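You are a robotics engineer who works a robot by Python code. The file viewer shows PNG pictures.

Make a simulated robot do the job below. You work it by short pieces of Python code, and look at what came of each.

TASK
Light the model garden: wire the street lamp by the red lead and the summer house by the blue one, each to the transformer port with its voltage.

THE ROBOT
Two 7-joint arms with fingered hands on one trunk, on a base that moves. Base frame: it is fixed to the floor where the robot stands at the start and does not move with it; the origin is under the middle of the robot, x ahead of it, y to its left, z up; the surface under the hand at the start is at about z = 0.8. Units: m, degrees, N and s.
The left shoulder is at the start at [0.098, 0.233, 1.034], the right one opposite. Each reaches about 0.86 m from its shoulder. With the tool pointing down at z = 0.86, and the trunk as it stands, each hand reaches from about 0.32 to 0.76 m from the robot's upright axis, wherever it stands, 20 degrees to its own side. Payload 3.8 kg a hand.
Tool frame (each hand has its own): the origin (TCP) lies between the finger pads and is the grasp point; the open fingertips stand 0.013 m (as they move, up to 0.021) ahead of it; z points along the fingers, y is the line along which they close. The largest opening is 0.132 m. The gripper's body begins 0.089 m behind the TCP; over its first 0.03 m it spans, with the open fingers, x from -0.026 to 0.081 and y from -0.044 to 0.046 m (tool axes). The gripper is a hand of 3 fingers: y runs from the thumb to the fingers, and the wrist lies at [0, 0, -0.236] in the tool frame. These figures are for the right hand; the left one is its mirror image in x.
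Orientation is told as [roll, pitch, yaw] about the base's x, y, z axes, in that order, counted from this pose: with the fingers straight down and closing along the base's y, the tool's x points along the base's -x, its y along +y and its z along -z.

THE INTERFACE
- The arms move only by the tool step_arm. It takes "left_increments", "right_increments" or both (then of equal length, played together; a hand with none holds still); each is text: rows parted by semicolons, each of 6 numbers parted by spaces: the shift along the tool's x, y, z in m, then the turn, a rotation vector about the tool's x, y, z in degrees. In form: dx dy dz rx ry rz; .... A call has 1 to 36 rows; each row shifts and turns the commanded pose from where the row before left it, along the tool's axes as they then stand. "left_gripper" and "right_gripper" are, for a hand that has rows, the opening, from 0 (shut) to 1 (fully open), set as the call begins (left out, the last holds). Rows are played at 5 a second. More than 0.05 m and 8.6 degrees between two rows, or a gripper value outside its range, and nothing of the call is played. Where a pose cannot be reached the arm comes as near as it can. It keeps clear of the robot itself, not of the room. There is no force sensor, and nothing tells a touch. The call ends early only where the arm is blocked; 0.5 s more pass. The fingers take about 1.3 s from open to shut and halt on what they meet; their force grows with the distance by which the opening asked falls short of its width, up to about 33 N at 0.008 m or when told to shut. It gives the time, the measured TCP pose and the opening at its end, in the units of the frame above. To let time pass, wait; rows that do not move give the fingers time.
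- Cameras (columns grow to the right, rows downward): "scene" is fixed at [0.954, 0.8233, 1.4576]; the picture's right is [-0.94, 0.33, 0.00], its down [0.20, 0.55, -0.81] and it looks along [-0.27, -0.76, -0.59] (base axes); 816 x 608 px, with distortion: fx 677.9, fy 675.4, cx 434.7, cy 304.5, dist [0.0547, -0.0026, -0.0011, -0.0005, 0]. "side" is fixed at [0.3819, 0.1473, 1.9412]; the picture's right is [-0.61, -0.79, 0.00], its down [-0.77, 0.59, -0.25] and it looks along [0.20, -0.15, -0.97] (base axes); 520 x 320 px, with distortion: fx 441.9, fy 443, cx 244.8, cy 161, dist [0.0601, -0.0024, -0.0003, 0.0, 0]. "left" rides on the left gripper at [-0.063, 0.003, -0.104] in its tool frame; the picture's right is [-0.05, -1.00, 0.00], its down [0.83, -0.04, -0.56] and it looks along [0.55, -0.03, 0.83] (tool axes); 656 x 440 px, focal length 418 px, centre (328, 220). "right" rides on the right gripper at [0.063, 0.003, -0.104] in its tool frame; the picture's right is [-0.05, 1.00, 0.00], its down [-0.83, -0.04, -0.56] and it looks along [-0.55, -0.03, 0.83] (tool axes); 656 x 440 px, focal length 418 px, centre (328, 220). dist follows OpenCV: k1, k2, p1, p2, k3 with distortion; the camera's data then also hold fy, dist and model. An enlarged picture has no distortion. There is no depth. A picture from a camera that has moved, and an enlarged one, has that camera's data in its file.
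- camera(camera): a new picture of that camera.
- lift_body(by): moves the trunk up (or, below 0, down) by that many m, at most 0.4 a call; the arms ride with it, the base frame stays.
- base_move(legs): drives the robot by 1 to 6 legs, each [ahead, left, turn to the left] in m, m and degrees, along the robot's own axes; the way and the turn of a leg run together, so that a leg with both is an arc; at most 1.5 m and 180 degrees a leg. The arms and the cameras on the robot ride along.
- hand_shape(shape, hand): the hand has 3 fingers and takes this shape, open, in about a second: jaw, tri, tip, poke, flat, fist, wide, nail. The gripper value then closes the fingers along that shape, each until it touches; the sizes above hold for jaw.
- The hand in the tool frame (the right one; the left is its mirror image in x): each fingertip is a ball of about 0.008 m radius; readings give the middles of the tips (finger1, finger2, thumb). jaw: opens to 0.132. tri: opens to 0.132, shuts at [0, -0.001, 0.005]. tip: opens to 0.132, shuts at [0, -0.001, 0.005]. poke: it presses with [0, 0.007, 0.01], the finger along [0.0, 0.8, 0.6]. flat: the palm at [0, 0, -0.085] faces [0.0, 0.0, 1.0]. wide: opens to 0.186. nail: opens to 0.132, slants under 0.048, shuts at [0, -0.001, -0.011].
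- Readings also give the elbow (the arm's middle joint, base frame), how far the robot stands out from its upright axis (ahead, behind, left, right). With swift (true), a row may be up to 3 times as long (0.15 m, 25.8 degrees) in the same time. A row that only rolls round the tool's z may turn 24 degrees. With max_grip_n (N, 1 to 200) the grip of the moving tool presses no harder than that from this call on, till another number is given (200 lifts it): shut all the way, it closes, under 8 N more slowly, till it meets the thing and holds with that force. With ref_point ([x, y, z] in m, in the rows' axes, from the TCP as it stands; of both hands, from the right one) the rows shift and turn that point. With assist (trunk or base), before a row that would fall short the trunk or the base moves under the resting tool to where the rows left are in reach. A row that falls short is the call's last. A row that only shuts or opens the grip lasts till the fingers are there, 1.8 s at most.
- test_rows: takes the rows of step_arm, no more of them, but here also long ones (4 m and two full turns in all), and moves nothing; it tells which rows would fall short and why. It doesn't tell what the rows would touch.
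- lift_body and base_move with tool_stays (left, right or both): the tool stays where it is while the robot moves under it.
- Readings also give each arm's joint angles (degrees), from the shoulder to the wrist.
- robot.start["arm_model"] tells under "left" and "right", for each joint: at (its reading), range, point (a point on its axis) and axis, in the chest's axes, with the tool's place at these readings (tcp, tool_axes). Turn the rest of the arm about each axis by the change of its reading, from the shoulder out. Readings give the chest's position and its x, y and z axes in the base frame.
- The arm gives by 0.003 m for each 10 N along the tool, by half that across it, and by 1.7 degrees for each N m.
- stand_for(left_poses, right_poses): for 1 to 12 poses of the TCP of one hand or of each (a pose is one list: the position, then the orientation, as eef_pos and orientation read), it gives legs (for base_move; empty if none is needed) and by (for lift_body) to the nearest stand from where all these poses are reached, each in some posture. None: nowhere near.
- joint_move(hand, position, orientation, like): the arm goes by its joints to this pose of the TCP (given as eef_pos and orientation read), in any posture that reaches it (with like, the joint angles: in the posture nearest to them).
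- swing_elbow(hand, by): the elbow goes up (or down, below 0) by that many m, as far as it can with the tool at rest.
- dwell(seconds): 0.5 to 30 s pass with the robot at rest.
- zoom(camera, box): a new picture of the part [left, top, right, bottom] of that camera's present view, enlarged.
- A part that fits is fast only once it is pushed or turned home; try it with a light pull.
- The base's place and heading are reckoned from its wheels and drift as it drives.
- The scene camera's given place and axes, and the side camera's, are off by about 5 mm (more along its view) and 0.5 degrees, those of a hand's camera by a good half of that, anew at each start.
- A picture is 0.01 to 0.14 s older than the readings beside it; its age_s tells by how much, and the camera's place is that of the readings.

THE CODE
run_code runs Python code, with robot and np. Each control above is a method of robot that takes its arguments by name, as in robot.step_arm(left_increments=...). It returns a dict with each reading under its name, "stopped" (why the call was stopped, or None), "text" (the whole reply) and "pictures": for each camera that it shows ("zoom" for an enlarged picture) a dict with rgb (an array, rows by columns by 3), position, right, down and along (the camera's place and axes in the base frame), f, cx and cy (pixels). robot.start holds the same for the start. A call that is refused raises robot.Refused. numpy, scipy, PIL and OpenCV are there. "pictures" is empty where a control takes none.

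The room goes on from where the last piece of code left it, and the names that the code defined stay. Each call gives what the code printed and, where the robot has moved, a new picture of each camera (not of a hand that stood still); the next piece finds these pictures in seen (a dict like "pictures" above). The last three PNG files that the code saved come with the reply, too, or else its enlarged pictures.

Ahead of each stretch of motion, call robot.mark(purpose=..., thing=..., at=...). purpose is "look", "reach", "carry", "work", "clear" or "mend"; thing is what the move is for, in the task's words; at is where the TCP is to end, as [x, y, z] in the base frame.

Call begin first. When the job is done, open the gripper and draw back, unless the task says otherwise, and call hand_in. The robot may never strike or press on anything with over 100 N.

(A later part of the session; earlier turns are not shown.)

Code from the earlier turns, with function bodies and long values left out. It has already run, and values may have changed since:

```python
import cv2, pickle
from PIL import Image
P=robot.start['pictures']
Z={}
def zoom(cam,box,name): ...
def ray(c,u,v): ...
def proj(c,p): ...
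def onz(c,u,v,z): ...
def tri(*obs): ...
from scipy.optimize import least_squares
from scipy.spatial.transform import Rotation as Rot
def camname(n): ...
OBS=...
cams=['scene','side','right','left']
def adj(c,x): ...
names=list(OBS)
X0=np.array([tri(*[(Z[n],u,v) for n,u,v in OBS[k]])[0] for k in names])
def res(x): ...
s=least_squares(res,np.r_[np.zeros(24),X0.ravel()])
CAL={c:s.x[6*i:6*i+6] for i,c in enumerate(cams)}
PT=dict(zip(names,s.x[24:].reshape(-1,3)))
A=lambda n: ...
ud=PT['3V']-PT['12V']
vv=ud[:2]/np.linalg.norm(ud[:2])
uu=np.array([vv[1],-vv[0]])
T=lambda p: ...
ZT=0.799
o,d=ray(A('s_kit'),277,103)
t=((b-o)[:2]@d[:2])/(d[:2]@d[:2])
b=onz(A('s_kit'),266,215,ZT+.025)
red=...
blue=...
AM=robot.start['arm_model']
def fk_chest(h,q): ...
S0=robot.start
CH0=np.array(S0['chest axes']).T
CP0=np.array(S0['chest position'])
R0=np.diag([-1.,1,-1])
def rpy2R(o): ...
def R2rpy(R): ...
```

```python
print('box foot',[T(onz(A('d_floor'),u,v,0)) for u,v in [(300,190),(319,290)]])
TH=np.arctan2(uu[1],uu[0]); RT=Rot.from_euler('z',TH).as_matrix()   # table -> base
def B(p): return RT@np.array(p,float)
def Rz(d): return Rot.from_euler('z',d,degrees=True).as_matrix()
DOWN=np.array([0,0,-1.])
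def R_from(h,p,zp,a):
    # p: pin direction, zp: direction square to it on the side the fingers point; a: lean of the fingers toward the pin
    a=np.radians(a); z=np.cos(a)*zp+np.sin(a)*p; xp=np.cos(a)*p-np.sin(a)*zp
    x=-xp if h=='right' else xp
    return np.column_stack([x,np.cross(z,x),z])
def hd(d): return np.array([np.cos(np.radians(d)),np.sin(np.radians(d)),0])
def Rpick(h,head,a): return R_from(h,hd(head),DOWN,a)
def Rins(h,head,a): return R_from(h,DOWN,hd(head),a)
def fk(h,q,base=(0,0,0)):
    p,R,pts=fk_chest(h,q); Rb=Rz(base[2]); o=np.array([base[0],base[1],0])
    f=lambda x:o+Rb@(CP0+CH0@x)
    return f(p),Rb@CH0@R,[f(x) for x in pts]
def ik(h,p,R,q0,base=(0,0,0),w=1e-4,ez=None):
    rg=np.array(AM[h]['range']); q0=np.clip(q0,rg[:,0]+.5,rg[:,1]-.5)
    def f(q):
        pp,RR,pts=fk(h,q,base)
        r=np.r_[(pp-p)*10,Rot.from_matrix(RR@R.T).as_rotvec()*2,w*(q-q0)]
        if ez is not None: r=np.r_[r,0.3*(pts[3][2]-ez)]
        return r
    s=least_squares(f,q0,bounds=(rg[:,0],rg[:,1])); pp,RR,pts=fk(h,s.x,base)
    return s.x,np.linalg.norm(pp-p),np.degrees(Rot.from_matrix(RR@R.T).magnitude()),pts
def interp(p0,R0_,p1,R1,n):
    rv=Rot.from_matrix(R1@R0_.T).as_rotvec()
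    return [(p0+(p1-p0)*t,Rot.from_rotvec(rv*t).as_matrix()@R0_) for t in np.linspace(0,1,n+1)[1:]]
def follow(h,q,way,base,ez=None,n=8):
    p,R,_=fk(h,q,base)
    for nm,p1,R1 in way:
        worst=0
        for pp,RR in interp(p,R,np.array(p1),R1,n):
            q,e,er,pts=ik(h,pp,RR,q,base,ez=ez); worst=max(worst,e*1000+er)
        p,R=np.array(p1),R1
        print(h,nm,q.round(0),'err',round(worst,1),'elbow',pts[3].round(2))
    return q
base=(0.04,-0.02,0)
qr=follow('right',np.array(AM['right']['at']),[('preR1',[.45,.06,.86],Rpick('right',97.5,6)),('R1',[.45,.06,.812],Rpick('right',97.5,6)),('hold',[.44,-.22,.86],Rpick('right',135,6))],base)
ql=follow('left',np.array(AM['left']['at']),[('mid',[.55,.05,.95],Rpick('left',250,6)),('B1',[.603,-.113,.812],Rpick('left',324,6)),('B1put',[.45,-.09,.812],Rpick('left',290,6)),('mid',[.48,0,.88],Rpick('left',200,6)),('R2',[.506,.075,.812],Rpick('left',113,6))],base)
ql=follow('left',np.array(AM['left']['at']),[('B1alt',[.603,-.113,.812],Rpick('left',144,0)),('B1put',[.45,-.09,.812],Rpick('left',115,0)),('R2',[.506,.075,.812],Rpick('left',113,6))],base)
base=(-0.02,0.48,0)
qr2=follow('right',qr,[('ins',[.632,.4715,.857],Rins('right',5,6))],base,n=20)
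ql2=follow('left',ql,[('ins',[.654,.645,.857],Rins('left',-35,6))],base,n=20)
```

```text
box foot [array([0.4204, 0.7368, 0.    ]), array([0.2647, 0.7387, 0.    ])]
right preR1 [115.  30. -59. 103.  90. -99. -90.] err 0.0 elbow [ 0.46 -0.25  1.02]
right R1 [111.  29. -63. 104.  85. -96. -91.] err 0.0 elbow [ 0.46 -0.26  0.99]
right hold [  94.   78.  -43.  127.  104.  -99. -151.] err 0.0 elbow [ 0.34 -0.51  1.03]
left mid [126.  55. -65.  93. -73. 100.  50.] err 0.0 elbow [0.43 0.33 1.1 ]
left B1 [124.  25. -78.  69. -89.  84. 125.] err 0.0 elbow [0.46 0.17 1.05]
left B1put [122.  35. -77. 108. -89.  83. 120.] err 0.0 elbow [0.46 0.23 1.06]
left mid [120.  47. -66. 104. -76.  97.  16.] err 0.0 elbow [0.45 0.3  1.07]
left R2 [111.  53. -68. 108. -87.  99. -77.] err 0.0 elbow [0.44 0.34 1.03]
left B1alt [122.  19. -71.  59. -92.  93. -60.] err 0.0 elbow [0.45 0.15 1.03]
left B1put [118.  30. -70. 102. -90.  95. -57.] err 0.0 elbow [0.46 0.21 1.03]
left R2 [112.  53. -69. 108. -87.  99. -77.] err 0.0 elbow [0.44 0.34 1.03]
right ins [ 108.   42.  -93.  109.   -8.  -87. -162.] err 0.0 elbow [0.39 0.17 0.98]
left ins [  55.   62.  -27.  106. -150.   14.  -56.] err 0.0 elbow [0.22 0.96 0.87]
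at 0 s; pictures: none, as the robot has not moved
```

```python
def family(h,p,R,base,seed):
    for ez in (0.8,0.85,0.9,0.95,1.0,1.05):
        q,e,er,pts=ik(h,np.array(p),R,np.array(seed,float),base,ez=ez)
        print(h,ez,q.round(0),round(e*1000+er,1),pts[3].round(2))
for base in[(-0.02,0.48,0),(-0.12,0.48,0)]:
    print(base)
    family('right',[.632,.4715,.857],Rins('right',5,6),base,[60,50,-30,100,-120,40,-60])
    family('left',[.654,.645,.857],Rins('left',-35,6),base,[60,50,-30,100,-120,40,-60])
base=(-0.08,0.36,0)
family('right',[.654,.35,.857],Rins('right',15,6),base,[60,50,-30,100,-120,40,-60])
family('left',[.632,.543,.857],Rins('left',22,6),base,[60,50,-30,100,-120,40,-60])
```

```text
(-0.02, 0.48, 0)
right 0.8 [  46.  -23.    8.  106. -164.   28. -130.] 33.5 [0.13 0.39 0.73]
right 0.85 [  46.  -23.    8.  106. -164.   28. -130.] 33.5 [0.13 0.39 0.73]
right 0.9 [  46.  -23.    8.  106. -164.   28. -130.] 33.5 [0.13 0.39 0.73]
right 0.95 [  46.  -23.    8.  106. -164.   28. -130.] 33.5 [0.13 0.39 0.73]
right 1.0 [  46.  -23.    8.  106. -164.   28. -130.] 33.5 [0.13 0.39 0.73]
right 1.05 [  46.  -23.    8.  106. -164.   28. -130.] 33.5 [0.13 0.39 0.73]
left 0.8 [  50.   48.  -11.  106. -126.   25.  -93.] 0.0 [0.21 0.92 0.8 ]
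left 0.85 [  53.   59.  -23.  106. -141.   16.  -69.] 0.0 [0.22 0.95 0.85]
left 0.9 [  58.   65.  -32.  106. -164.   12.  -39.] 0.0 [0.23 0.97 0.88]
left 0.95 [  58.   66.  -33.  106. -164.   12.  -39.] 0.1 [0.23 0.97 0.88]
left 1.0 [  58.   66.  -33.  106. -164.   12.  -39.] 0.2 [0.23 0.97 0.89]
left 1.05 [  58.   66.  -33.  106. -164.   12.  -39.] 0.3 [0.23 0.97 0.89]
(-0.12, 0.48, 0)
right 0.8 [  68.  -23.   26.   84. -164.   21. -137.] 25.8 [0.12 0.41 0.78]
right 0.85 [  68.  -23.   26.   84. -164.   21. -137.] 25.8 [0.12 0.41 0.78]
right 0.9 [  68.  -23.   26.   84. -164.   21. -137.] 25.9 [0.12 0.41 0.78]
right 0.95 [  68.  -23.   26.   84. -164.   21. -137.] 25.9 [0.12 0.41 0.78]
right 1.0 [  68.  -23.   26.   84. -164.   21. -137.] 25.9 [0.12 0.41 0.78]
right 1.05 [  68.  -23.   26.   84. -164.   21. -137.] 25.9 [0.12 0.41 0.78]
left 0.8 [  64.   36.   -5.   80. -108.   32. -125.] 0.0 [0.18 0.85 0.8 ]
left 0.85 [  68.   49.  -24.   80.  -99.   17. -116.] 0.0 [0.19 0.89 0.85]
left 0.9 [  75.   58.  -42.   81.  -91.    5. -111.] 0.0 [0.2  0.92 0.9 ]
left 0.95 [  85.   64.  -62.   81.  -89.   -6. -102.] 0.0 [0.21 0.93 0.95]
left 1.0 [ 99.  67. -85.  81. -82. -16. -97.] 0.0 [0.22 0.92 0.99]
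left 1.05 [ 114.   66. -109.   81.  -76.  -28.  -91.] 0.0 [0.24 0.9  1.04]
right 0.8 [  66.  -23.   25.   92. -164.   35. -135.] 12.3 [0.15 0.29 0.77]
right 0.85 [  66.  -23.   25.   92. -164.   35. -135.] 12.3 [0.15 0.29 0.77]
right 0.9 [  66.  -23.   25.   92. -164.   35. -135.] 12.3 [0.15 0.29 0.77]
right 0.95 [  66.  -23.   25.   92. -164.   35. -135.] 12.3 [0.15 0.29 0.77]
right 1.0 [  66.  -23.   25.   92. -164.   35. -135.] 12.3 [0.15 0.29 0.77]
right 1.05 [  66.  -23.   25.   92. -164.   35. -135.] 12.3 [0.15 0.29 0.77]
left 0.8 [ 127.   45. -119.  100. -164.   92.   42.] 0.3 [0.33 0.67 1.07]
left 0.85 [ 127.   45. -119.  100. -164.   92.   42.] 0.2 [0.33 0.67 1.07]
left 0.9 [ 127.   45. -119.  100. -164.   92.   42.] 0.2 [0.33 0.67 1.07]
left 0.95 [ 127.   45. -119.  100. -164.   92.   42.] 0.1 [0.33 0.67 1.07]
left 1.0 [ 127.   45. -119.  100. -164.   92.   42.] 0.1 [0.33 0.67 1.08]
left 1.05 [ 127.   45. -119.  100. -164.   92.   42.] 0.0 [0.33 0.67 1.08]
at 0 s; pictures: none, as the robot has not moved
```

```python
rng=np.random.default_rng(0)
def sols(h,p,R,base,ezs=(0.82,0.88,0.94,1.0),n=6):
    rg=np.array(AM[h]['range']);out=[]
    for ez in ezs:
        found=[]
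        for sd in ([70,45,-30,95,0,-50,-150],[70,45,-30,95,0,-50,150],[70,45,-30,95,-140,40,-60],[70,45,-30,95,140,40,0],[70,45,-30,95,60,-40,100],[100,45,-70,95,-30,-70,-120]):
            q,e,er,pts=ik(h,np.array(p),R,np.array(sd,float),base,ez=ez)
            if e<.0005 and er<.3 and abs(pts[3][2]-ez)<.01 and not any(np.abs(q-f).max()<5 for f in found):
                found.append(q); print('  ',h,ez,q.round(0),pts[3].round(2))
for base,head in[((-0.06,0.5,0),5),((-0.06,0.5,0),30)]:
    print(base,head); sols('right',[.632,.4715,.857],Rins('right',head,6),base)
print('lamp');sols('left',[.654,.645,.857],Rins('left',-35,6),(-0.06,0.5,0))
for base in[(-0.06,0.36,0),(-0.06,0.25,0)]:
    print(base); sols('right',[.654,.35,.857],Rins('right',15,6),base); sols('left',[.632,.543,.857],Rins('left',22,6),base)
```

```text
(-0.06, 0.5, 0) 5
   right 0.82 [ 75.  32. -47. 103. -24. -68. 161.] [0.28 0.18 0.82]
   right 0.82 [ 75.  32. -47. 103. 156.  68. -19.] [0.28 0.18 0.82]
   right 0.88 [ 86.  40. -63. 103. 162.  73.  -5.] [0.31 0.17 0.88]
   right 0.94 [  98.   44.  -79.  104.  -13.  -77. -172.] [0.33 0.16 0.94]
   right 1.0 [ 111.   44.  -95.  104.   -7.  -79. -159.] [0.35 0.18 1.  ]
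(-0.06, 0.5, 0) 30
   right 0.82 [ 68.  41. -37. 104.   0. -34. 141.] [0.25 0.12 0.82]
   right 0.88 [ 78.  51. -53. 104. -10. -35. 166.] [0.28 0.1  0.88]
   right 0.94 [  91.   57.  -72.  105.  -19.  -39. -172.] [0.3  0.09 0.94]
   right 0.94 [ 90.  57. -71. 105. 161.  39.   7.] [0.3  0.09 0.94]
   right 1.0 [ 105.   59.  -91.  105.  -24.  -44. -154.] [0.32 0.1  1.  ]
   right 1.0 [104.  59. -91. 105. 156.  43.  25.] [0.32 0.1  1.  ]
lamp
   left 0.82 [ 59.  49. -20.  97.  52. -21.  91.] [0.21 0.93 0.82]
   left 0.82 [  58.   48.  -19.   97. -127.   21.  -90.] [0.21 0.93 0.82]
   left 0.88 [ 66.  61. -38.  98.  22. -11. 135.] [0.22 0.96 0.88]
   left 0.88 [  65.   60.  -36.   98. -153.   12.  -52.] [0.22 0.96 0.88]
   left 0.88 [ 65.  59. -35.  98.  30. -12. 125.] [0.22 0.96 0.87]
   left 0.94 [  77.   69.  -57.   98.  -30.  -12. -163.] [0.24 0.97 0.94]
   left 0.94 [ 77.  69. -57.  98. 150.  12.  17.] [0.24 0.97 0.94]
   left 0.94 [  79.   69.  -59.   98.  -34.  -13. -157.] [0.24 0.97 0.94]
   left 1.0 [  94.   73.  -81.   99.  -53.  -21. -130.] [0.26 0.97 0.99]
   left 1.0 [ 94.  73. -81.  99. 127.  21.  50.] [0.26 0.97 0.99]
(-0.06, 0.36, 0)
   right 0.82 [ 74.  33. -43.  99. -17. -53. 155.] [0.28 0.04 0.82]
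   right 0.82 [ 74.  33. -43.  99. 163.  53. -24.] [0.28 0.04 0.82]
   right 0.88 [ 84.  41. -59.  99. -16. -57. 172.] [0.31 0.02 0.88]
   right 0.88 [ 85.  41. -60.  99. 164.  57.  -8.] [0.31 0.02 0.88]
   right 0.94 [  97.   46.  -77.   99.  -14.  -61. -172.] [0.33 0.01 0.94]
   right 1.0 [ 110.   47.  -94.   99.  -12.  -63. -158.] [0.34 0.03 1.  ]
   left 0.82 [ 72.  37. -42. 104. -30. -88. 164.] [0.27 0.71 0.82]
   left 0.82 [ 72.  37. -42. 104. 150.  88. -16.] [0.27 0.71 0.82]
   left 0.88 [ 82.  45. -58. 104. 160.  94.  -3.] [0.29 0.73 0.88]
   left 0.94 [  95.   50.  -76.  104.   -9.  -97. -170.] [0.32 0.73 0.94]
   left 1.0 [ 108.   51.  -93.  105.    1.  -98. -157.] [0.34 0.72 1.  ]
(-0.06, 0.25, 0)
   right 0.82 [ 81.  16. -45.  84. -25. -55. 156.] [0.29 0.03 0.82]
   right 0.82 [ 81.  16. -46.  84. 155.  55. -24.] [0.29 0.03 0.82]
   right 0.88 [ 91.  24. -62.  85. -19. -61. 172.] [0.33 0.01 0.87]
   right 0.88 [ 92.  24. -63.  85. 161.  61.  -7.] [0.33 0.01 0.88]
   right 0.94 [ 104.   28.  -80.   85.  -12.  -65. -172.] [0.35 0.01 0.94]
   right 1.0 [ 115.   29.  -97.   85.   -5.  -67. -158.] [0.36 0.02 1.  ]
   left 0.82 [ 60.  48. -30. 109. -25. -76. 163.] [0.22 0.67 0.82]
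   left 0.82 [ 60.  48. -30. 109. 155.  76. -17.] [0.22 0.67 0.82]
   left 0.88 [ 69.  58. -46. 109. 162.  82.  -4.] [0.24 0.7  0.88]
   left 0.94 [  83.   65.  -65.  110.  -12.  -85. -171.] [0.26 0.71 0.94]
   left 1.0 [  99.   68.  -87.  110.   -6.  -87. -159.] [0.28 0.7  1.  ]
at 0 s; pictures: none, as the robot has not moved
```

```python
ST={'r':robot.start}
def upd(r,show=True):
    ST['r']=r
    if show:
        print('stopped',r['stopped'],'t',r['time_s'],'base',r['robot x, y, heading'])
        for h in('left','right'):
            p,R=pose(h); print(h,'T',RT.T@p,'w',r[h+'_width'],'q',np.round(r[h+'_joint angles']),'elb',(RT.T@np.array(r[h+'_elbow'])).round(2))
    return r
def pose(h):
    r=ST['r']; return np.array(r[h+'_eef_pos']),rpy2R(r[h+'_orientation'])
def tpose(h):
    p,R=pose(h); return RT.T@p,RT.T@R
def rows_txt(p,R,poses):
    out=[]
    for p1,R1 in poses:
        d=R.T@(p1-p); rv=np.degrees(Rot.from_matrix(R.T@R1).as_rotvec())
        out.append(' '.join('%.5f'%x for x in d)+' '+' '.join('%.3f'%x for x in rv)); p,R=p1,R1
    return '; '.join(out)
robot.mark(purpose='reach',thing='red lead',at=[0.44,-0.12,0.86])
r=upd(robot.base_move(legs=[[0.04,-0.025,-22.9]]))
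print(r['text'])
```

```text
stopped None t 1.9 base [0.0332, -0.0351, -23.1]
left T [0.548  0.026  0.9877] w 0.1321 q [129.  47. -61.  88. -76. 110. -16.] elb [0.45 0.29 1.12]
right T [ 0.4165 -0.2517  1.0206] w 0.1319 q [ 118.   84.  -41.  122.  124. -115.  -14.] elb [ 0.33 -0.5   1.12]
time_s: 1.9
left_eef_pos: [0.515, -0.1892, 0.9877]
left_orientation: [0.0, -0.1, -22.9]
left_width: 0.1321
left_shape: jaw
left_fingertips: [[-0.0112, 0.0748, 0.0044], [0.0119, 0.0736, 0.0055], [0.0, -0.0747, 0.0041]]
left_joint angles: [129.3, 46.6, -60.9, 88.1, -76.5, 109.5, -15.6]
left_elbow: [0.5231, 0.0885, 1.1196]
right_eef_pos: [0.2858, -0.3939, 1.0206]
right_orientation: [0.1, -0.1, -23.0]
right_width: 0.1319
right_shape: jaw
right_fingertips: [[0.0123, 0.0746, 0.005], [-0.0117, 0.0742, 0.0056], [-0.0004, -0.0753, 0.0039]]
right_joint angles: [118.5, 83.9, -41.0, 121.5, 123.8, -115.2, -13.5]
right_elbow: [0.1079, -0.5894, 1.1154]
trunk travel left (down, up): [-0.325, 0.157]
robot x, y, heading: [0.0332, -0.0351, -23.1]
stands out: [0.592, 0.284, 0.375, 0.554]
chest position: [0.0808, -0.0525, 1.0249]
chest axes: [[0.7895, -0.3353, -0.514], [0.391, 0.9204, 0.0001], [0.473, -0.2011, 0.8578]]
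at 2 s; pictures: scene, right, left, side
```

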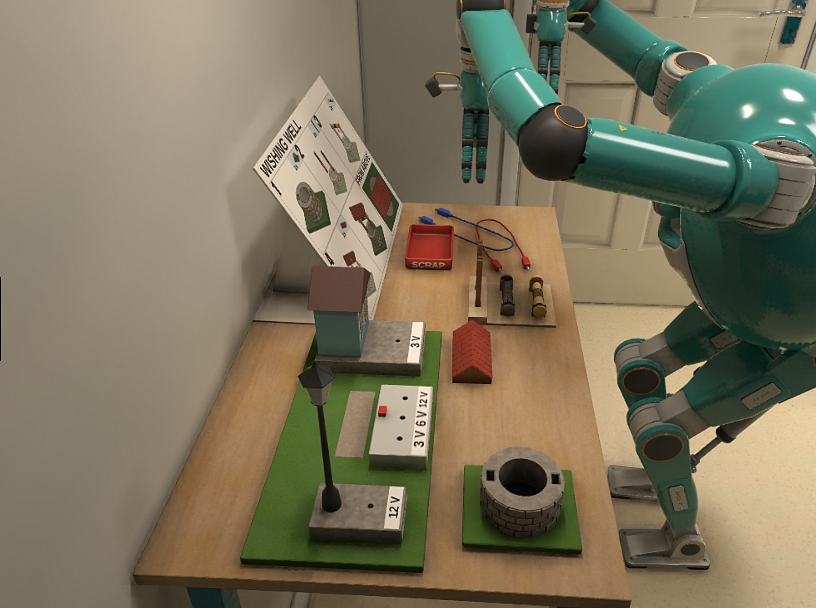

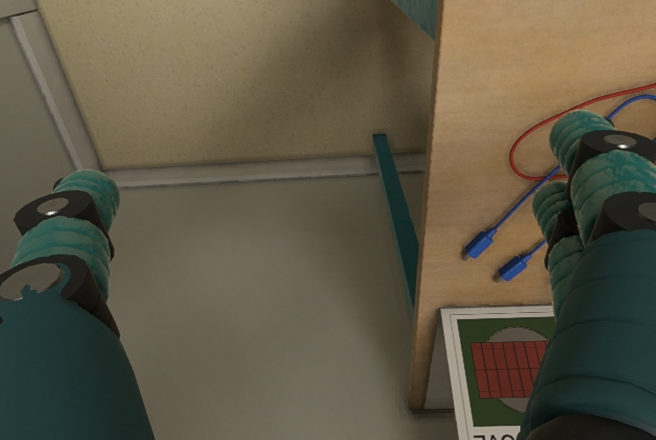

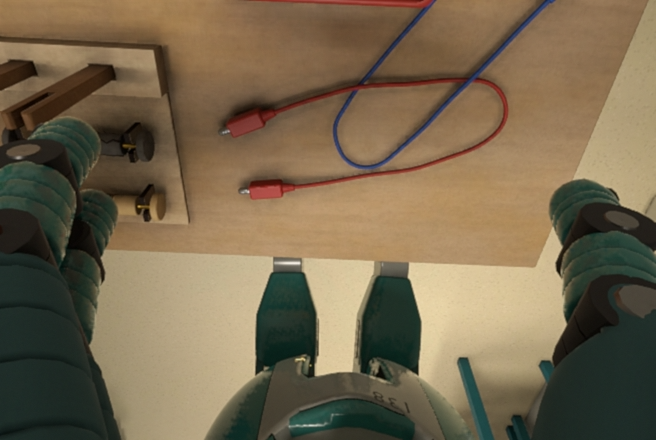

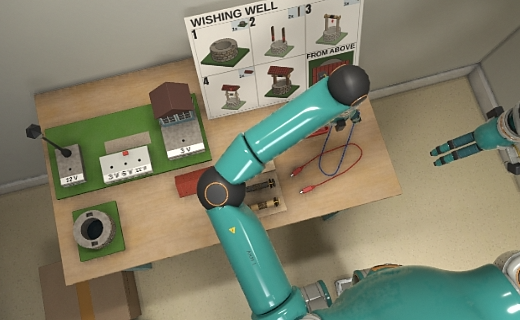

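```python
META={n:dict(stand=0,tcp=None) for n in Z}
for n in Z:
    h=camname(n)
    if h in('left','right'): META[n]['tcp']=(np.array(S0[h+'_eef_pos']),rpy2R(S0[h+'_orientation']))
STAND=[1]
def zoom(cam,box,name,save=True):
    r=robot.zoom(camera=cam,box=[int(x) for x in box])
    z=r['pictures']['zoom']; Z[name]=z
    META[name]=dict(stand=STAND[0],tcp=pose(cam) if cam in('left','right') else None,poses={h:pose(h) for h in('left','right')},tips={h:np.array(ST['r'][h+'_fingertips']) for h in('left','right')})
    if save: Image.fromarray(z['rgb']).save(name+'.png')
    return z
zoom('left',[200,95,320,210],'l_1')
zoom('right',[445,215,555,290],'r_1')
for k in('R1pin','R1rel','R2pin','R2rel'): print(k,proj(Z['l_1'],PT[k]))
for k in('B1pin','B1rel','B2pin','B2rel'): print(k,proj(Z['r_1'],PT[k]))
```

```text
R1pin [254.0406 358.0828]
R1rel [457.7549 344.1127]
R2pin [178.6293 131.5544]
R2rel [382.3486  55.9667]
B1pin [126.3578 270.9419]
B1rel [308.7782 100.0998]
B2pin [317.5727 402.3577]
B2rel [514.7278 253.3803]
at 2 s; pictures: l_1.png, r_1.png
```

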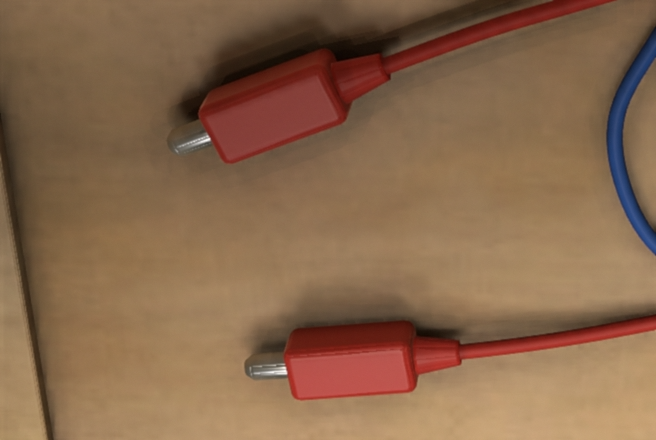

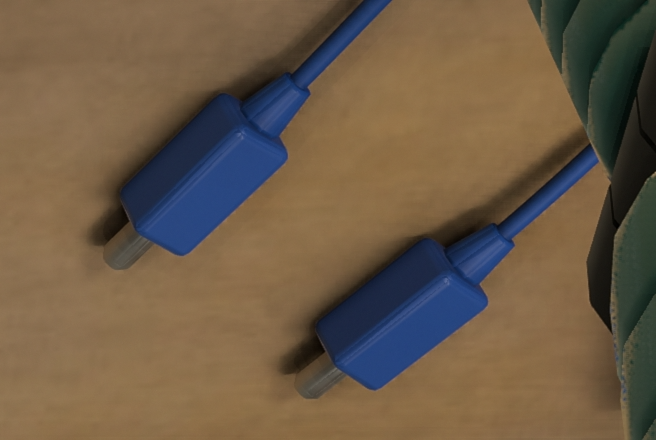

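```python
from scipy.spatial import ConvexHull
def projN(c,Pn):
    q=Pn-c['position']; z=q@c['along']
    return np.column_stack([c['cx']+c['f']*(q@c['right'])/z,c['cy']+c['f']*(q@c['down'])/z])
_s=np.array([[np.cos(a)*np.cos(b),np.cos(a)*np.sin(b),np.sin(a)] for a in np.radians([0,30,60,90]) for b in np.radians([0,30,60,90])])
_sg=np.array([[i,j,k] for i in(-1,1) for j in(-1,1) for k in(-1,1)])
_c=np.array([[0,np.cos(a),np.sin(a)] for a in np.linspace(0,2*np.pi,24,endpoint=False)])
def plug_parts(D):
    # plug frame: origin in the middle of the front face, x along the pin
    L,W,H,b,rl,r0,r1=D
    box=np.concatenate([(np.array([L/2-b,W/2-b,H/2-b])+b*_s)*g for g in _sg])-[L/2,0,0]
    cone=np.r_[_c*r0-[L,0,0],_c*r1-[L+rl,0,0]]
    pin=np.concatenate([_c*.003]+[_c*.003*np.cos(t)+[PINL-.003+.003*np.sin(t),0,0] for t in np.radians([0,25,50,75,89])])
    cord=np.r_[_c*.003-[L+rl,0,0],_c*.006-[L+rl+.02,0,0]]
    return box,cone,pin,cord
PINL=0.009
def sdist(uv,pts):
    eq=ConvexHull(uv).equations; return (pts@eq[:,:2].T+eq[:,2]).max(1)
def cmask(rgb,col):
    f=cv2.GaussianBlur(rgb.astype(np.float32),(0,0),0.8)+4
    s=(f[...,0]/f[...,1]-1.85) if col=='R' else (f[...,2]/f[...,0]-1.15)
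    return s>0
def edges(n,col,c,p,R,D,gate=10):
    m=cmask(Z[n]['rgb'],col).astype(np.uint8); m=cv2.resize(m,None,fx=2,fy=2,interpolation=cv2.INTER_NEAREST)
    cs=cv2.findContours(m,cv2.RETR_LIST,cv2.CHAIN_APPROX_NONE)[0]
    e=np.concatenate([x[:,0] for x in cs if len(x)>60]).astype(float)[::4]/2+.25
    box,cone,pin,cord=[projN(c,p+x@R.T) for x in plug_parts(D)]
    d=np.minimum(sdist(box,e),sdist(cone,e)); H_,W_=Z[n]['rgb'].shape[:2]
    k=(np.abs(d)<gate)&(sdist(pin,e)>4)&(sdist(cord,e)>2)&(e[:,0]>3)&(e[:,1]>3)&(e[:,0]<W_-3)&(e[:,1]<H_-3)
    return e[k]
def eres(c,e,p,R,D):
    box,cone,_,_=[projN(c,p+x@R.T) for x in plug_parts(D)]
    return np.minimum(sdist(box,e),sdist(cone,e))*((p-c['position'])@c['along'])/c['f']
def camcor(n,CAL,DR):
    c=dict(Z[n]); h=camname(n); x=CAL[h]
    if h in('left','right'):
        M=np.column_stack([c['right'],c['down'],c['along']]); x=np.r_[M@x[:3],M@x[3:]]
        c=adj(c,x); d=DR[META[n]['stand']]; Rd=Rz(np.degrees(d[2])); o=np.r_[BASEP[META[n]['stand']],0]
        c['position']=o+Rd@(c['position']-o)+[d[0],d[1],0]
        for k in('right','down','along'): c[k]=Rd@c[k]
        return c
    return adj(c,x)
BASEP={0:np.zeros(2),1:np.array([0.0332,-0.0351])}
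CAL0=dict(CAL)
for h in('left','right'):
    M=np.column_stack([P[h][k] for k in('right','down','along')]); CAL[h]=np.r_[M.T@CAL0[h][:3],M.T@CAL0[h][3:]]
DR={0:np.zeros(3),1:np.zeros(3)}
PL={}
for k in('R1','R2','B1','B2'):
    d=PT[k+'pin']-PT[k+'rel']; d[2]=0; d/=np.linalg.norm(d); f=PT[k+'pin']-0.006*d; PL[k]=np.array([f[0],f[1],np.arctan2(d[1],d[0])])
VIEWS={'R1':['s_red2','r_red2','l_red','d_redplugs','l_1'],'R2':['s_red2','r_red2','l_red','d_redplugs','l_1'],'B1':['s_leads','r_blue2','d_blueplugs','r_1'],'B2':['r_blue2','d_blueplugs','r_1']}
DIM=np.array([.027,.013,.013,.0012,.009,.004,.0025]); ZA=0.8055
SOCK=['3V','6V','12V','lamp','house']
def BA(gate=12):
    global CAL,DR,PL,DIM,ZA
    E={(k,n):edges(n,k[0],camcor(n,CAL,DR),np.r_[PL[k][:2],ZA],Rz(np.degrees(PL[k][2])),DIM,gate) for k in VIEWS for n in VIEWS[k]}
    def un(x):
        C={c:x[6*i:6*i+6] for i,c in enumerate(cams)}
        return C,{0:np.zeros(3),1:x[24:27]},dict(zip(PL,x[27:39].reshape(4,3))),x[39:46],x[46],x[47:].reshape(-1,3)
    def res(x):
        C,dr,pl,D,za,X=un(x); r=[]
        for (k,n),e in E.items():
            v=eres(camcor(n,C,dr),e,np.r_[pl[k][:2],za],Rz(np.degrees(pl[k][2])),D)/0.0002
            r+=list(np.sign(v)*np.sqrt(2*(np.sqrt(1+v*v)-1))*np.sqrt(12/len(e)))
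        for k,p in zip(SOCK,X):
            for n,u,v in OBS[k]:
                c=camcor(n,C,dr); r+=list((proj(c,p)-[u,v])/c['f']*np.linalg.norm(p-c['position'])/0.0003)
        r+=list((X[:,2]-X[:,2].mean())/0.0003)
        for c in cams:
            s=1 if c in('scene','side') else .55
            r+=list(C[c][:3]/(0.004*s))+list(C[c][3:]/np.radians(.4*s))
        r+=list(dr[1]/[.002,.002,.004])
        return np.array(r)
    x0=np.r_[np.concatenate([CAL[c] for c in cams]),DR[1],np.concatenate([PL[k] for k in PL]),DIM,ZA,np.concatenate([PT[k] for k in SOCK])]
    s=least_squares(res,x0,x_scale=1e-3,max_nfev=15)
    CAL,DR,PL,DIM,ZA,X=un(s.x)
    for k,p in zip(SOCK,X): PT[k]=p
    print('cost',s.cost,'DIM',DIM,'ZA',ZA,'DR',DR[1])
    return E
for g in(16,8,5): E=BA(g)
for c in cams: print(c,CAL[c][:3],np.degrees(CAL[c][3:]))
for k in PL: print(k,RT.T@np.r_[PL[k][:2],ZA],np.degrees(PL[k][2]-TH))
for k in SOCK: print(k,RT.T@PT[k])
def overlay(n,items,c=None,out=None):
    im=Z[n]['rgb'].copy(); c=c or camcor(n,CAL,DR)
    for p,R in items:
        for x in plug_parts(DIM)[:3]:
            uv=projN(c,p+x@R.T); hull=uv[ConvexHull(uv).vertices]
            cv2.polylines(im,[np.round((hull-.5)*16).astype(np.int32)],True,(0,255,0),1,cv2.LINE_AA,4)
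    Image.fromarray(im).save(out or 'ov_'+n+'.png'); return im
for n,ks in(('l_1',('R1','R2')),('r_1',('B1','B2')),('s_red2',('R1','R2'))):
    overlay(n,[(np.r_[PL[k][:2],ZA],Rz(np.degrees(PL[k][2]))) for k in ks])
```

```text
cost 50.07259194251758 DIM [0.0254 0.0115 0.0116 0.0016 0.009  0.004  0.0025] ZA 0.8055975436012623 DR [-0.0009 -0.0008  0.0013]
cost 49.11456574507532 DIM [0.0254 0.0115 0.0116 0.0016 0.0083 0.004  0.0026] ZA 0.8055942818599767 DR [-0.001  -0.0008  0.0014]
cost 49.43702588853404 DIM [0.0254 0.0115 0.0116 0.0016 0.0076 0.004  0.0027] ZA 0.8056227632712275 DR [-0.001  -0.0008  0.0014]
scene [-0.0044 -0.0031 -0.0055] [-0.6021  0.3529 -0.0736]
side [-0.0029 -0.0005  0.0038] [ 0.1392  0.3304 -0.0816]
right [-0.0006  0.0029 -0.0029] [-0.079  -0.027   0.1373]
left [-0.0013 -0.0037  0.0018] [-0.2025 -0.0199 -0.047 ]
R1 [0.4483 0.0823 0.8056] 97.64359432690219
R2 [0.4983 0.0936 0.8056] 113.10894235523297
B1 [ 0.6181 -0.1253  0.8056] -35.68926797328762
B2 [ 0.6501 -0.0876  0.8056] -39.87394594823731
3V [0.6311 0.543  0.8369]
6V [0.6311 0.507  0.8368]
12V [0.6312 0.4711 0.8369]
lamp [0.6531 0.6448 0.8368]
house [0.6535 0.3502 0.8369]
at 2 s; pictures: ov_l_1.png, ov_r_1.png, ov_s_red2.png
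```

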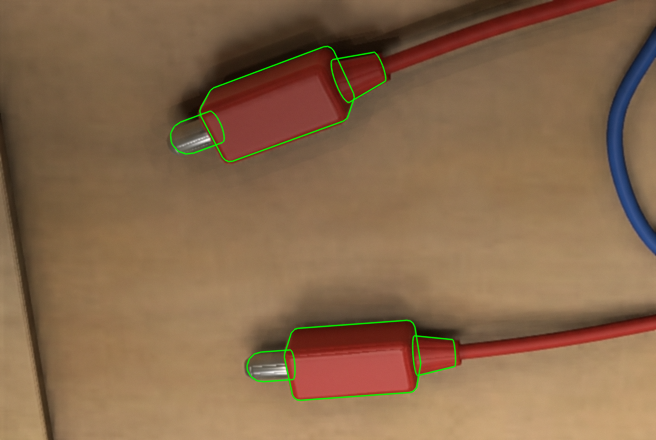

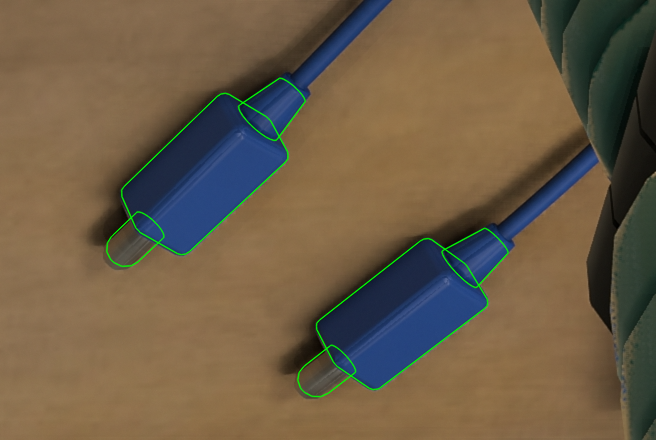

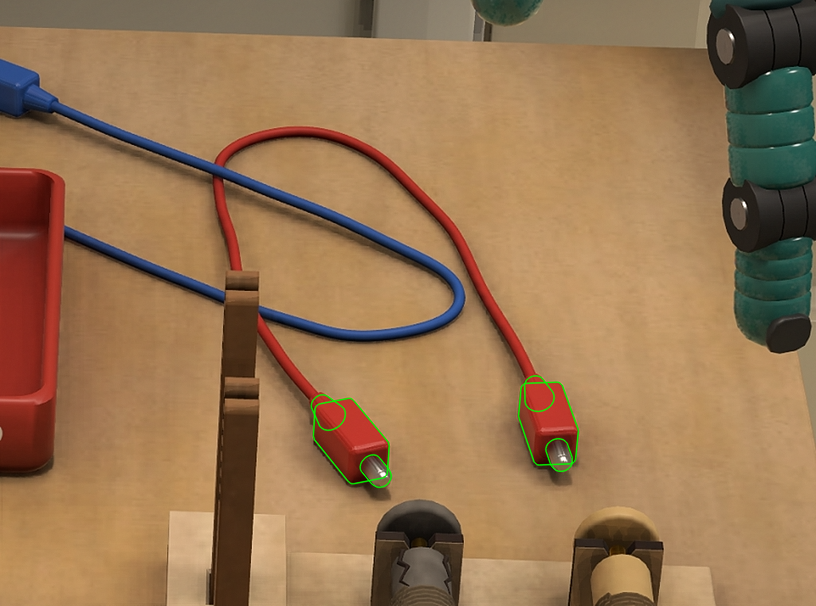

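```python
from scipy.spatial.transform import Slerp
from scipy.interpolate import PchipInterpolator
DIM=np.array([.0257,.0118,.0118,.0015,.009,.004,.0026]); PINL=0.0098
def path(h,way,n,ease=True):
    # way: list of (p,R) in the table frame; smooth path from the present pose
    p0,Rr=tpose(h); ps=np.array([p0]+[np.array(w[0],float) for w in way]); Rs=Rot.from_matrix([Rr]+[w[1] for w in way])
    seg=[max(np.linalg.norm(ps[i+1]-ps[i])/0.04,np.degrees((Rs[i+1]*Rs[i].inv()).magnitude())/8,1e-3) for i in range(len(way))]
    s=np.r_[0,np.cumsum(seg)]; t=np.linspace(0,1,n+1)[1:]
    if ease: t=0.6*t+0.4*(3*t*t-2*t**3)
    t=np.clip(t*s[-1],0,s[-1]); f=PchipInterpolator(s,ps); sl=Slerp(s,Rs)
    return [(RT@f(x),RT@sl(x).as_matrix()) for x in t]
def mk(left,right,n):
    kw={}
    for h,w in(('left',left),('right',right)):
        if w is not None: kw[h+'_increments']=rows_txt(*pose(h),path(h,w,n))
    return kw
def need(left,right,v=0.035,w=7.5):
    for n in range(1,37):
        ok=True
        for h,way in(('left',left),('right',right)):
            if way is None: continue
            a=np.array([[float(x) for x in r.split()] for r in rows_txt(*pose(h),path(h,way,n)).split(';')])
            ok&=np.linalg.norm(a[:,:3],axis=1).max()<=v and np.linalg.norm(a[:,3:],axis=1).max()<=w
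        if ok: return n
    raise Exception('too long')
def go(left=None,right=None,v=0.035,w=7.5,n=None,test=False,**kw):
    n=max(n or 1,need(left,right,v,w)); k=mk(left,right,n)
    if test:
        r=robot.test_rows(**k); print(n,r['text']); return r
    return upd(robot.step_arm(**k,**kw))
def tplug(k,stand):
    # plug's front face and heading in the table frame as the robot's reckoning has it
    d=DR[stand]; o=np.r_[BASEP[stand],0]; p=np.r_[PL[k][:2],ZA]
    p=o+Rz(-np.degrees(d[2]))@(p-o-[d[0],d[1],0]); return RT.T@p,np.degrees(PL[k][2]-d[2]-TH)
f,hR1=tplug('R1',1); print(f,hR1)
LEAN=5
pre=f-0.0205*hd(hR1)+[0,0,0.045]
Rw=Rpick('right',hR1,LEAN)
way_r=[([0.445,-0.02,0.90],Rpick('right',75,4)),(pre,Rw)]
way_l=[([0.55,0.25,1.0],Rpick('left',155,0))]
go(way_l,way_r,test=True)
robot.mark(purpose='reach',thing='red lead',at=list(B(pre)))
r=go(way_l,way_r,left_gripper=0.23,right_gripper=0.2)
print(r['right_fingertips'],r['left_fingertips'])
```

```text
[0.449  0.0829 0.8056] 97.56512630300648
16 every row is in reach
left fingertips at the last pose, as now bent (base frame): [[0.668, 0.057, 0.995], [0.652, 0.075, 0.995], [0.55, -0.034, 0.996]]
right fingertips at the last pose, as now bent (base frame): [[0.365, -0.109, 0.844], [0.371, -0.086, 0.846], [0.512, -0.137, 0.846]]
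stopped None t 5.6 base [0.0333, -0.0352, -23.1]
left T [0.5522 0.2505 1.0005] w 0.029 q [130.  81. -69.  96. -70. 108. -66.] elb [0.35 0.45 1.14]
right T [0.4515 0.0616 0.8495] w 0.0273 q [118.  31. -65. 103.  92. -95. -90.] elb [ 0.46 -0.25  1.04]
[[0.0118, 0.0214, 0.0051], [-0.0117, 0.0212, 0.0055], [-0.0004, -0.0215, 0.0044]] [[-0.0118, 0.0231, 0.0047], [0.0117, 0.0226, 0.0051], [-0.0002, -0.0234, 0.004]]
at 6 s; pictures: scene, right, left, side
```

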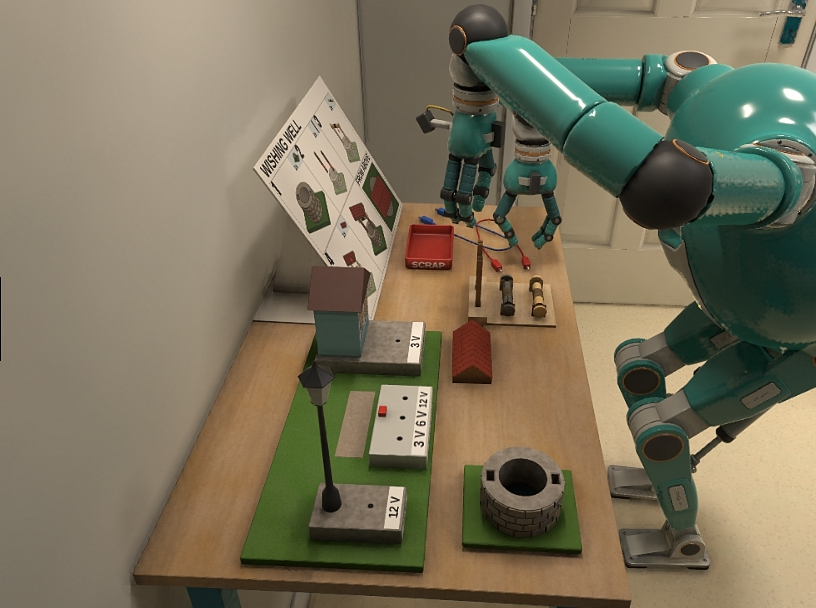

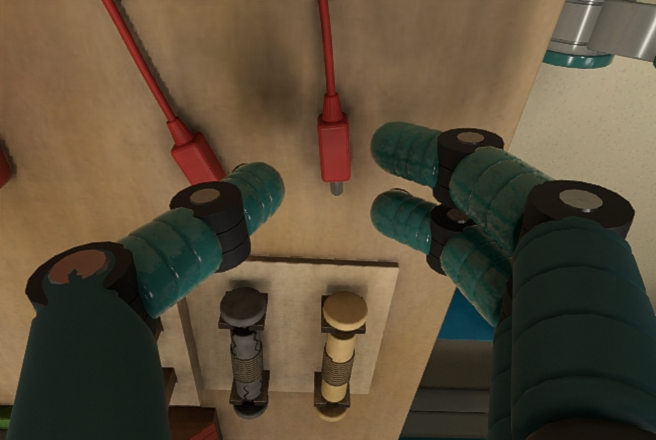

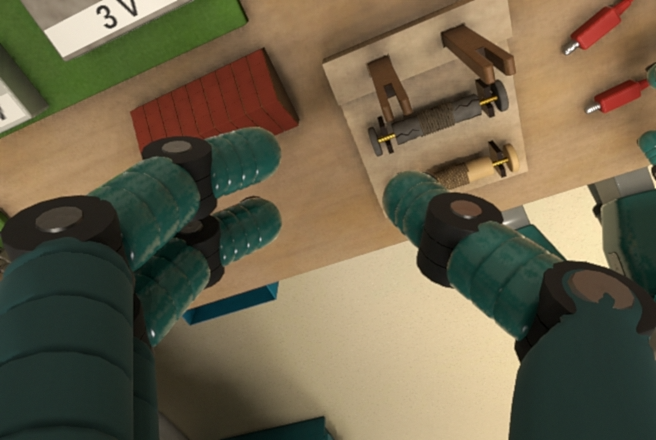

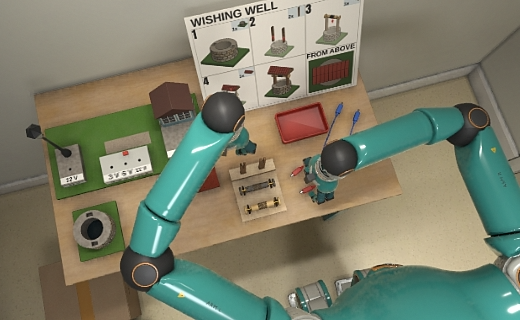

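```python
zoom('right',[210,80,450,250],'r_2')
zoom('scene',[480,170,580,280],'s_2')
zoom('left',[190,100,470,290],'l_2',save=False)
def toolcam(n):
    # the hand camera of picture n in its tool frame, with the mount's correction
    h=camname(n); c=camcor(n,CAL,{k:np.zeros(3) for k in DR}); p,R=META[n]['tcp']; c=dict(c)
    c['position']=R.T@(c['position']-p)
    for k in('right','down','along'): c[k]=R.T@c[k]
    return c
def drawtips(im,c,tips,r=0.008):
    for t in tips:
        uv=projN(c,t[None])[0]; d=t-c['position']; a=np.cross(d,[0,1,0.]);a/=np.linalg.norm(a);b=np.cross(d,a);b/=np.linalg.norm(b)
        ring=projN(c,np.array([t+r*(a*np.cos(x)+b*np.sin(x)) for x in np.linspace(0,6.283,40)]))
        cv2.polylines(im,[np.round((ring-.5)*16).astype(np.int32)],True,(255,255,0),1,cv2.LINE_AA,4)
    return im
im=overlay('r_2',[(np.r_[PL[k][:2],ZA],Rz(np.degrees(PL[k][2]))) for k in('R1','R2')])
Image.fromarray(drawtips(im,toolcam('r_2'),META['r_2']['tips']['right'])).save('ov_r_2.png')
Image.fromarray(drawtips(Z['l_2']['rgb'].copy(),toolcam('l_2'),META['l_2']['tips']['left'])).save('ov_l_2.png')
p,R=pose('right')
im=overlay('s_2',[(np.r_[PL[k][:2],ZA],Rz(np.degrees(PL[k][2]))) for k in('R1','R2')])
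Image.fromarray(drawtips(im,camcor('s_2',CAL,DR),p+META['r_2']['tips']['right']@R.T+[DR[1][0],DR[1][1],0])).save('ov_s_2.png')
```

```text
at 6 s; pictures: ov_r_2.png, ov_l_2.png, ov_s_2.png
```

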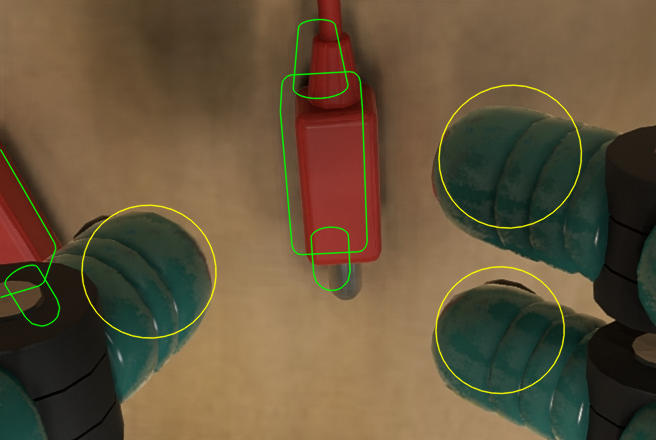

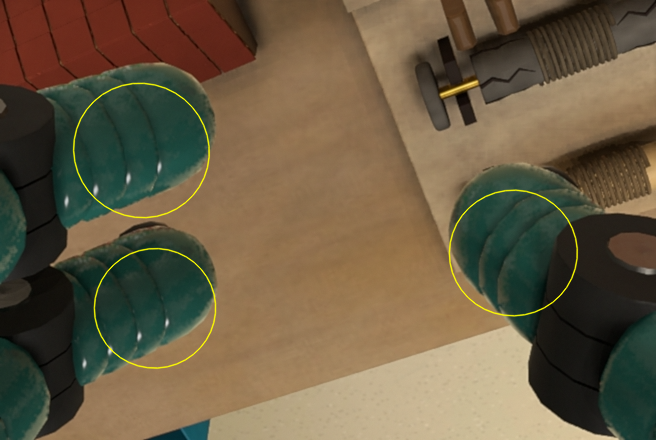

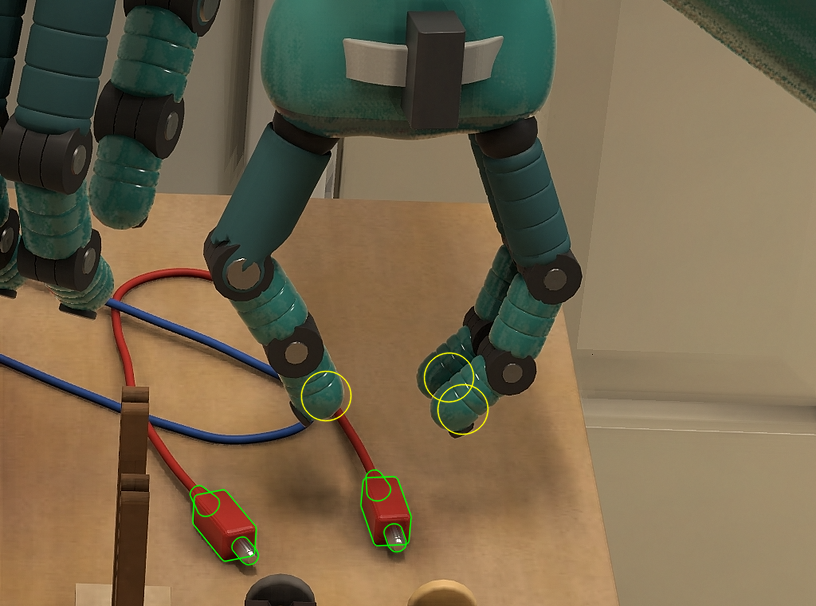

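```python
zoom('left',[540,0,656,125],'l_2b',save=False)
zoom('side',[285,150,350,215],'d_2',save=False)
VIEWS['R1']+=['r_2','l_2b','s_2']; VIEWS['R2']+=['l_2b','s_2']
TIPOBS=[('r_2','right',0,503,177),('r_2','right',1,496,347),('r_2','right',2,145,278),
        ('l_2','left',0,147,131),('l_2','left',1,155,288),('l_2','left',2,514,226)]
WTIP=[('s_2','right',2,320,397),('s_2','right',1,456,409),('s_2','right',0,442,375)]
def world(p,stand,dr):
    d=dr[stand]; o=np.r_[BASEP[stand],0]; return o+Rz(np.degrees(d[2]))@(p-o)+[d[0],d[1],0]
def toolcam(n,C=None):
    C=C or CAL; c=dict(camcor(n,C,{k:np.zeros(3) for k in DR})); p,R=META[n]['tcp']
    c['position']=R.T@(c['position']-p)
    for k in('right','down','along'): c[k]=R.T@c[k]
    return c
def BA(gate=12):
    global CAL,DR,PL,ZA
    E={(k,n):edges(n,k[0],camcor(n,CAL,DR),np.r_[PL[k][:2],ZA],Rz(np.degrees(PL[k][2])),DIM,gate) for k in VIEWS for n in VIEWS[k]}
    E={k:e[::max(1,len(e)//80)] for k,e in E.items() if len(e)>10}
    nd=len(DR)-1; npl=len(PL)
    def un(x):
        C={c:x[6*i:6*i+6] for i,c in enumerate(cams)}; i=24
        dr={0:np.zeros(3)}; dr.update({k+1:x[i+3*k:i+3*k+3] for k in range(nd)}); i+=3*nd
        pl=dict(zip(PL,x[i:i+3*npl].reshape(-1,3))); i+=3*npl
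        return C,dr,pl,x[i],x[i+1:].reshape(-1,3)
    def res(x):
        C,dr,pl,za,X=un(x); r=[]; cc={}
        def cam(n):
            if n not in cc: cc[n]=camcor(n,C,dr)
            return cc[n]
        for (k,n),e in E.items():
            v=eres(cam(n),e,np.r_[pl[k][:2],za],Rz(np.degrees(pl[k][2])),DIM)/0.0003
            r+=list(np.sign(v)*np.sqrt(2*(np.sqrt(1+v*v)-1))*np.sqrt(10/len(e)))
        for k,p in zip(SOCK,X):
            for n,u,v in OBS[k]:
                c=cam(n); r+=list((proj(c,p)-[u,v])/c['f']*np.linalg.norm(p-c['position'])/0.0003)
        r+=list((X[:,2]-X[:,2].mean())/0.0003)
        for n,h,i,u,v in TIPOBS:
            c=toolcam(n,C); p=META[n]['tips'][h][i]; r+=list((proj(c,p)-[u,v])/c['f']*np.linalg.norm(p-c['position'])/0.0006)
        for n,h,i,u,v in WTIP:
            p,R=META[n]['poses'][h]; p=world(p+R@META[n]['tips'][h][i],META[n]['stand'],dr); c=cam(n)
            r+=list((proj(c,p)-[u,v])/c['f']*np.linalg.norm(p-c['position'])/0.0008)
        for c in cams:
            s=1 if c in('scene','side') else .55
            r+=list(C[c][:3]/(0.004*s))+list(C[c][3:]/np.radians(.4*s))
        for k in range(nd): r+=list(dr[k+1]/[.003,.003,.006]/(1 if k==0 else 5))
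        return np.array(r)
    x0=np.r_[np.concatenate([CAL[c] for c in cams]),np.concatenate([DR[k+1] for k in range(nd)]),np.concatenate([PL[k] for k in PL]),ZA,np.concatenate([PT[k] for k in SOCK])]
    s=least_squares(res,x0,x_scale=1e-3,max_nfev=12)
    CAL,DR,PL,ZA,X=un(s.x)
    for k,p in zip(SOCK,X): PT[k]=p
    print('cost',round(s.cost,1),'ZA',round(ZA,4),'DR',DR)
    return E
for g in(25,12,6): E=BA(g)
for c in cams: print(c,CAL[c][:3],np.degrees(CAL[c][3:]))
for k in PL: print(k,tplug(k,1))
for k in SOCK: print(k,RT.T@PT[k])
def allpl(ks): return [(np.r_[PL[k][:2],ZA],Rz(np.degrees(PL[k][2]))) for k in ks]
im=overlay('r_2',allpl(['R1','R2'])); Image.fromarray(drawtips(im,toolcam('r_2'),META['r_2']['tips']['right'])).save('ov_r_2.png')
overlay('l_2b',allpl(['R1','R2']))
p,R=pose('right'); im=overlay('s_2',allpl(['R1','R2']))
Image.fromarray(drawtips(im,camcor('s_2',CAL,DR),[world(p+R@t,1,DR) for t in META['r_2']['tips']['right']])).save('ov_s_2.png')
```

```text
cost 67.5 ZA 0.8047 DR {0: array([0., 0., 0.]), 1: array([-0.0005, -0.0019,  0.0004])}
cost 64.4 ZA 0.8047 DR {0: array([0., 0., 0.]), 1: array([-0.0006, -0.0019,  0.0004])}
cost 64.3 ZA 0.8047 DR {0: array([0., 0., 0.]), 1: array([-0.0006, -0.0019,  0.0003])}
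scene [-0.0041  0.001  -0.0015] [-0.5598  0.2903 -0.0736]
side [-0.0044 -0.0006  0.0084] [ 0.1744  0.3506 -0.1093]
right [ 0.0002  0.0016 -0.005 ] [-0.0406 -0.3031  0.1353]
left [-0.0015 -0.0003  0.0021] [ 0.1416 -0.0032 -0.123 ]
R1 (array([0.4468, 0.0832, 0.8047]), np.float64(97.60862584443792))
R2 (array([0.4969, 0.0945, 0.8047]), np.float64(113.0807522743775))
B1 (array([ 0.6173, -0.1258,  0.8047]), np.float64(-35.816423384698005))
B2 (array([ 0.6495, -0.088 ,  0.8047]), np.float64(-39.92375846982951))
3V [0.6307 0.5439 0.8363]
6V [0.6307 0.5077 0.8363]
12V [0.6308 0.4717 0.8364]
lamp [0.6529 0.6462 0.8362]
house [0.6531 0.3502 0.8363]
at 6 s; pictures: ov_r_2.png, ov_l_2b.png, ov_s_2.png
```

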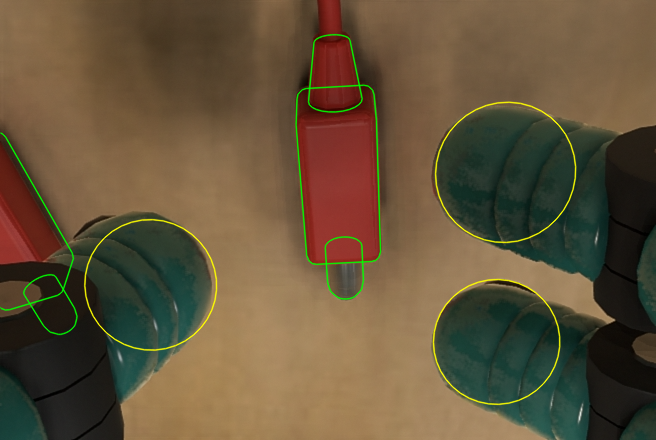

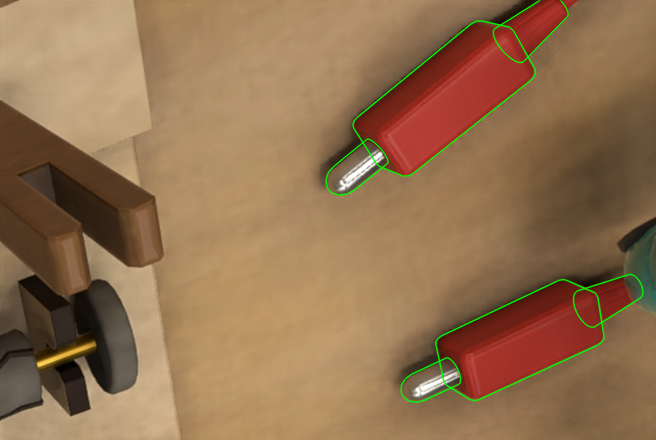

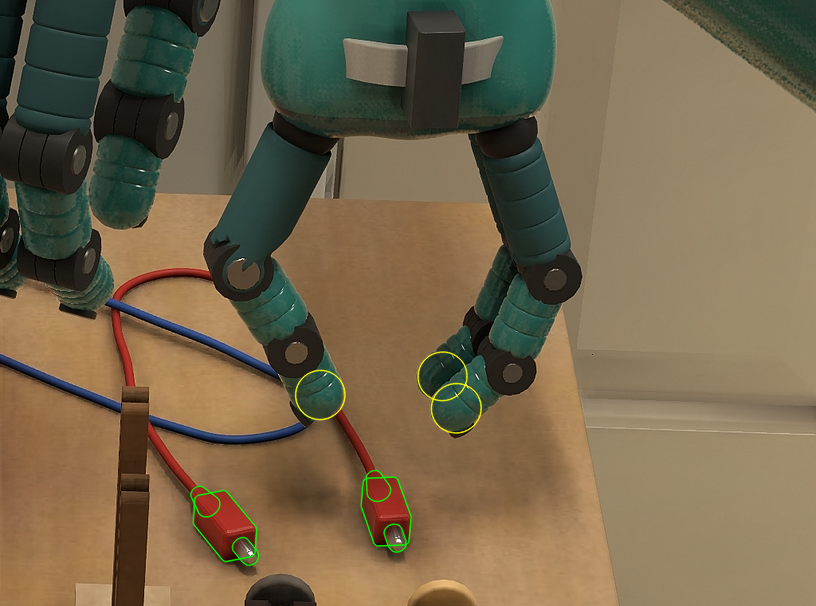

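```python
f,hR1=tplug('R1',1)
g=f-0.0204*hd(hR1); g[2]=0.8132
robot.mark(purpose='reach',thing='red lead',at=list(B(g)))
r=go(right=[(g,Rpick('right',hR1,LEAN))],v=0.012)
print(g,r['right_fingertips'],r['right_orientation'])
def tipsT(h):
    p,R=tpose(h); return p+np.array(ST['r'][h+'_fingertips'])@R.T
print(tipsT('right'))
zoom('right',[210,90,450,260],'r_3',save=False); zoom('scene',[495,215,565,285],'s_3')
im=overlay('r_3',allpl(['R1'])); Image.fromarray(drawtips(im,toolcam('r_3'),META['r_3']['tips']['right'])).save('ov_r_3.png')
```

```text
stopped None t 6.9 base [0.0333, -0.0352, -23.1]
left T [0.5521 0.2501 1.0008] w 0.029 q [132.  81. -72.  96. -70. 107. -66.] elb [0.35 0.44 1.14]
right T [0.4482 0.0633 0.8147] w 0.0273 q [116.  31. -68. 104.  89. -92. -90.] elb [ 0.47 -0.25  1.02]
[0.4495 0.063  0.8132] [[0.0118, 0.0214, 0.0051], [-0.0117, 0.0212, 0.0055], [-0.0004, -0.0215, 0.0044]] [-0.1, -5.0, 75.0]
[[0.4285 0.0492 0.8086]
 [0.4255 0.0724 0.8102]
 [0.4694 0.067  0.8104]]
at 7 s; pictures: scene, right, side, s_3.png, ov_r_3.png
```

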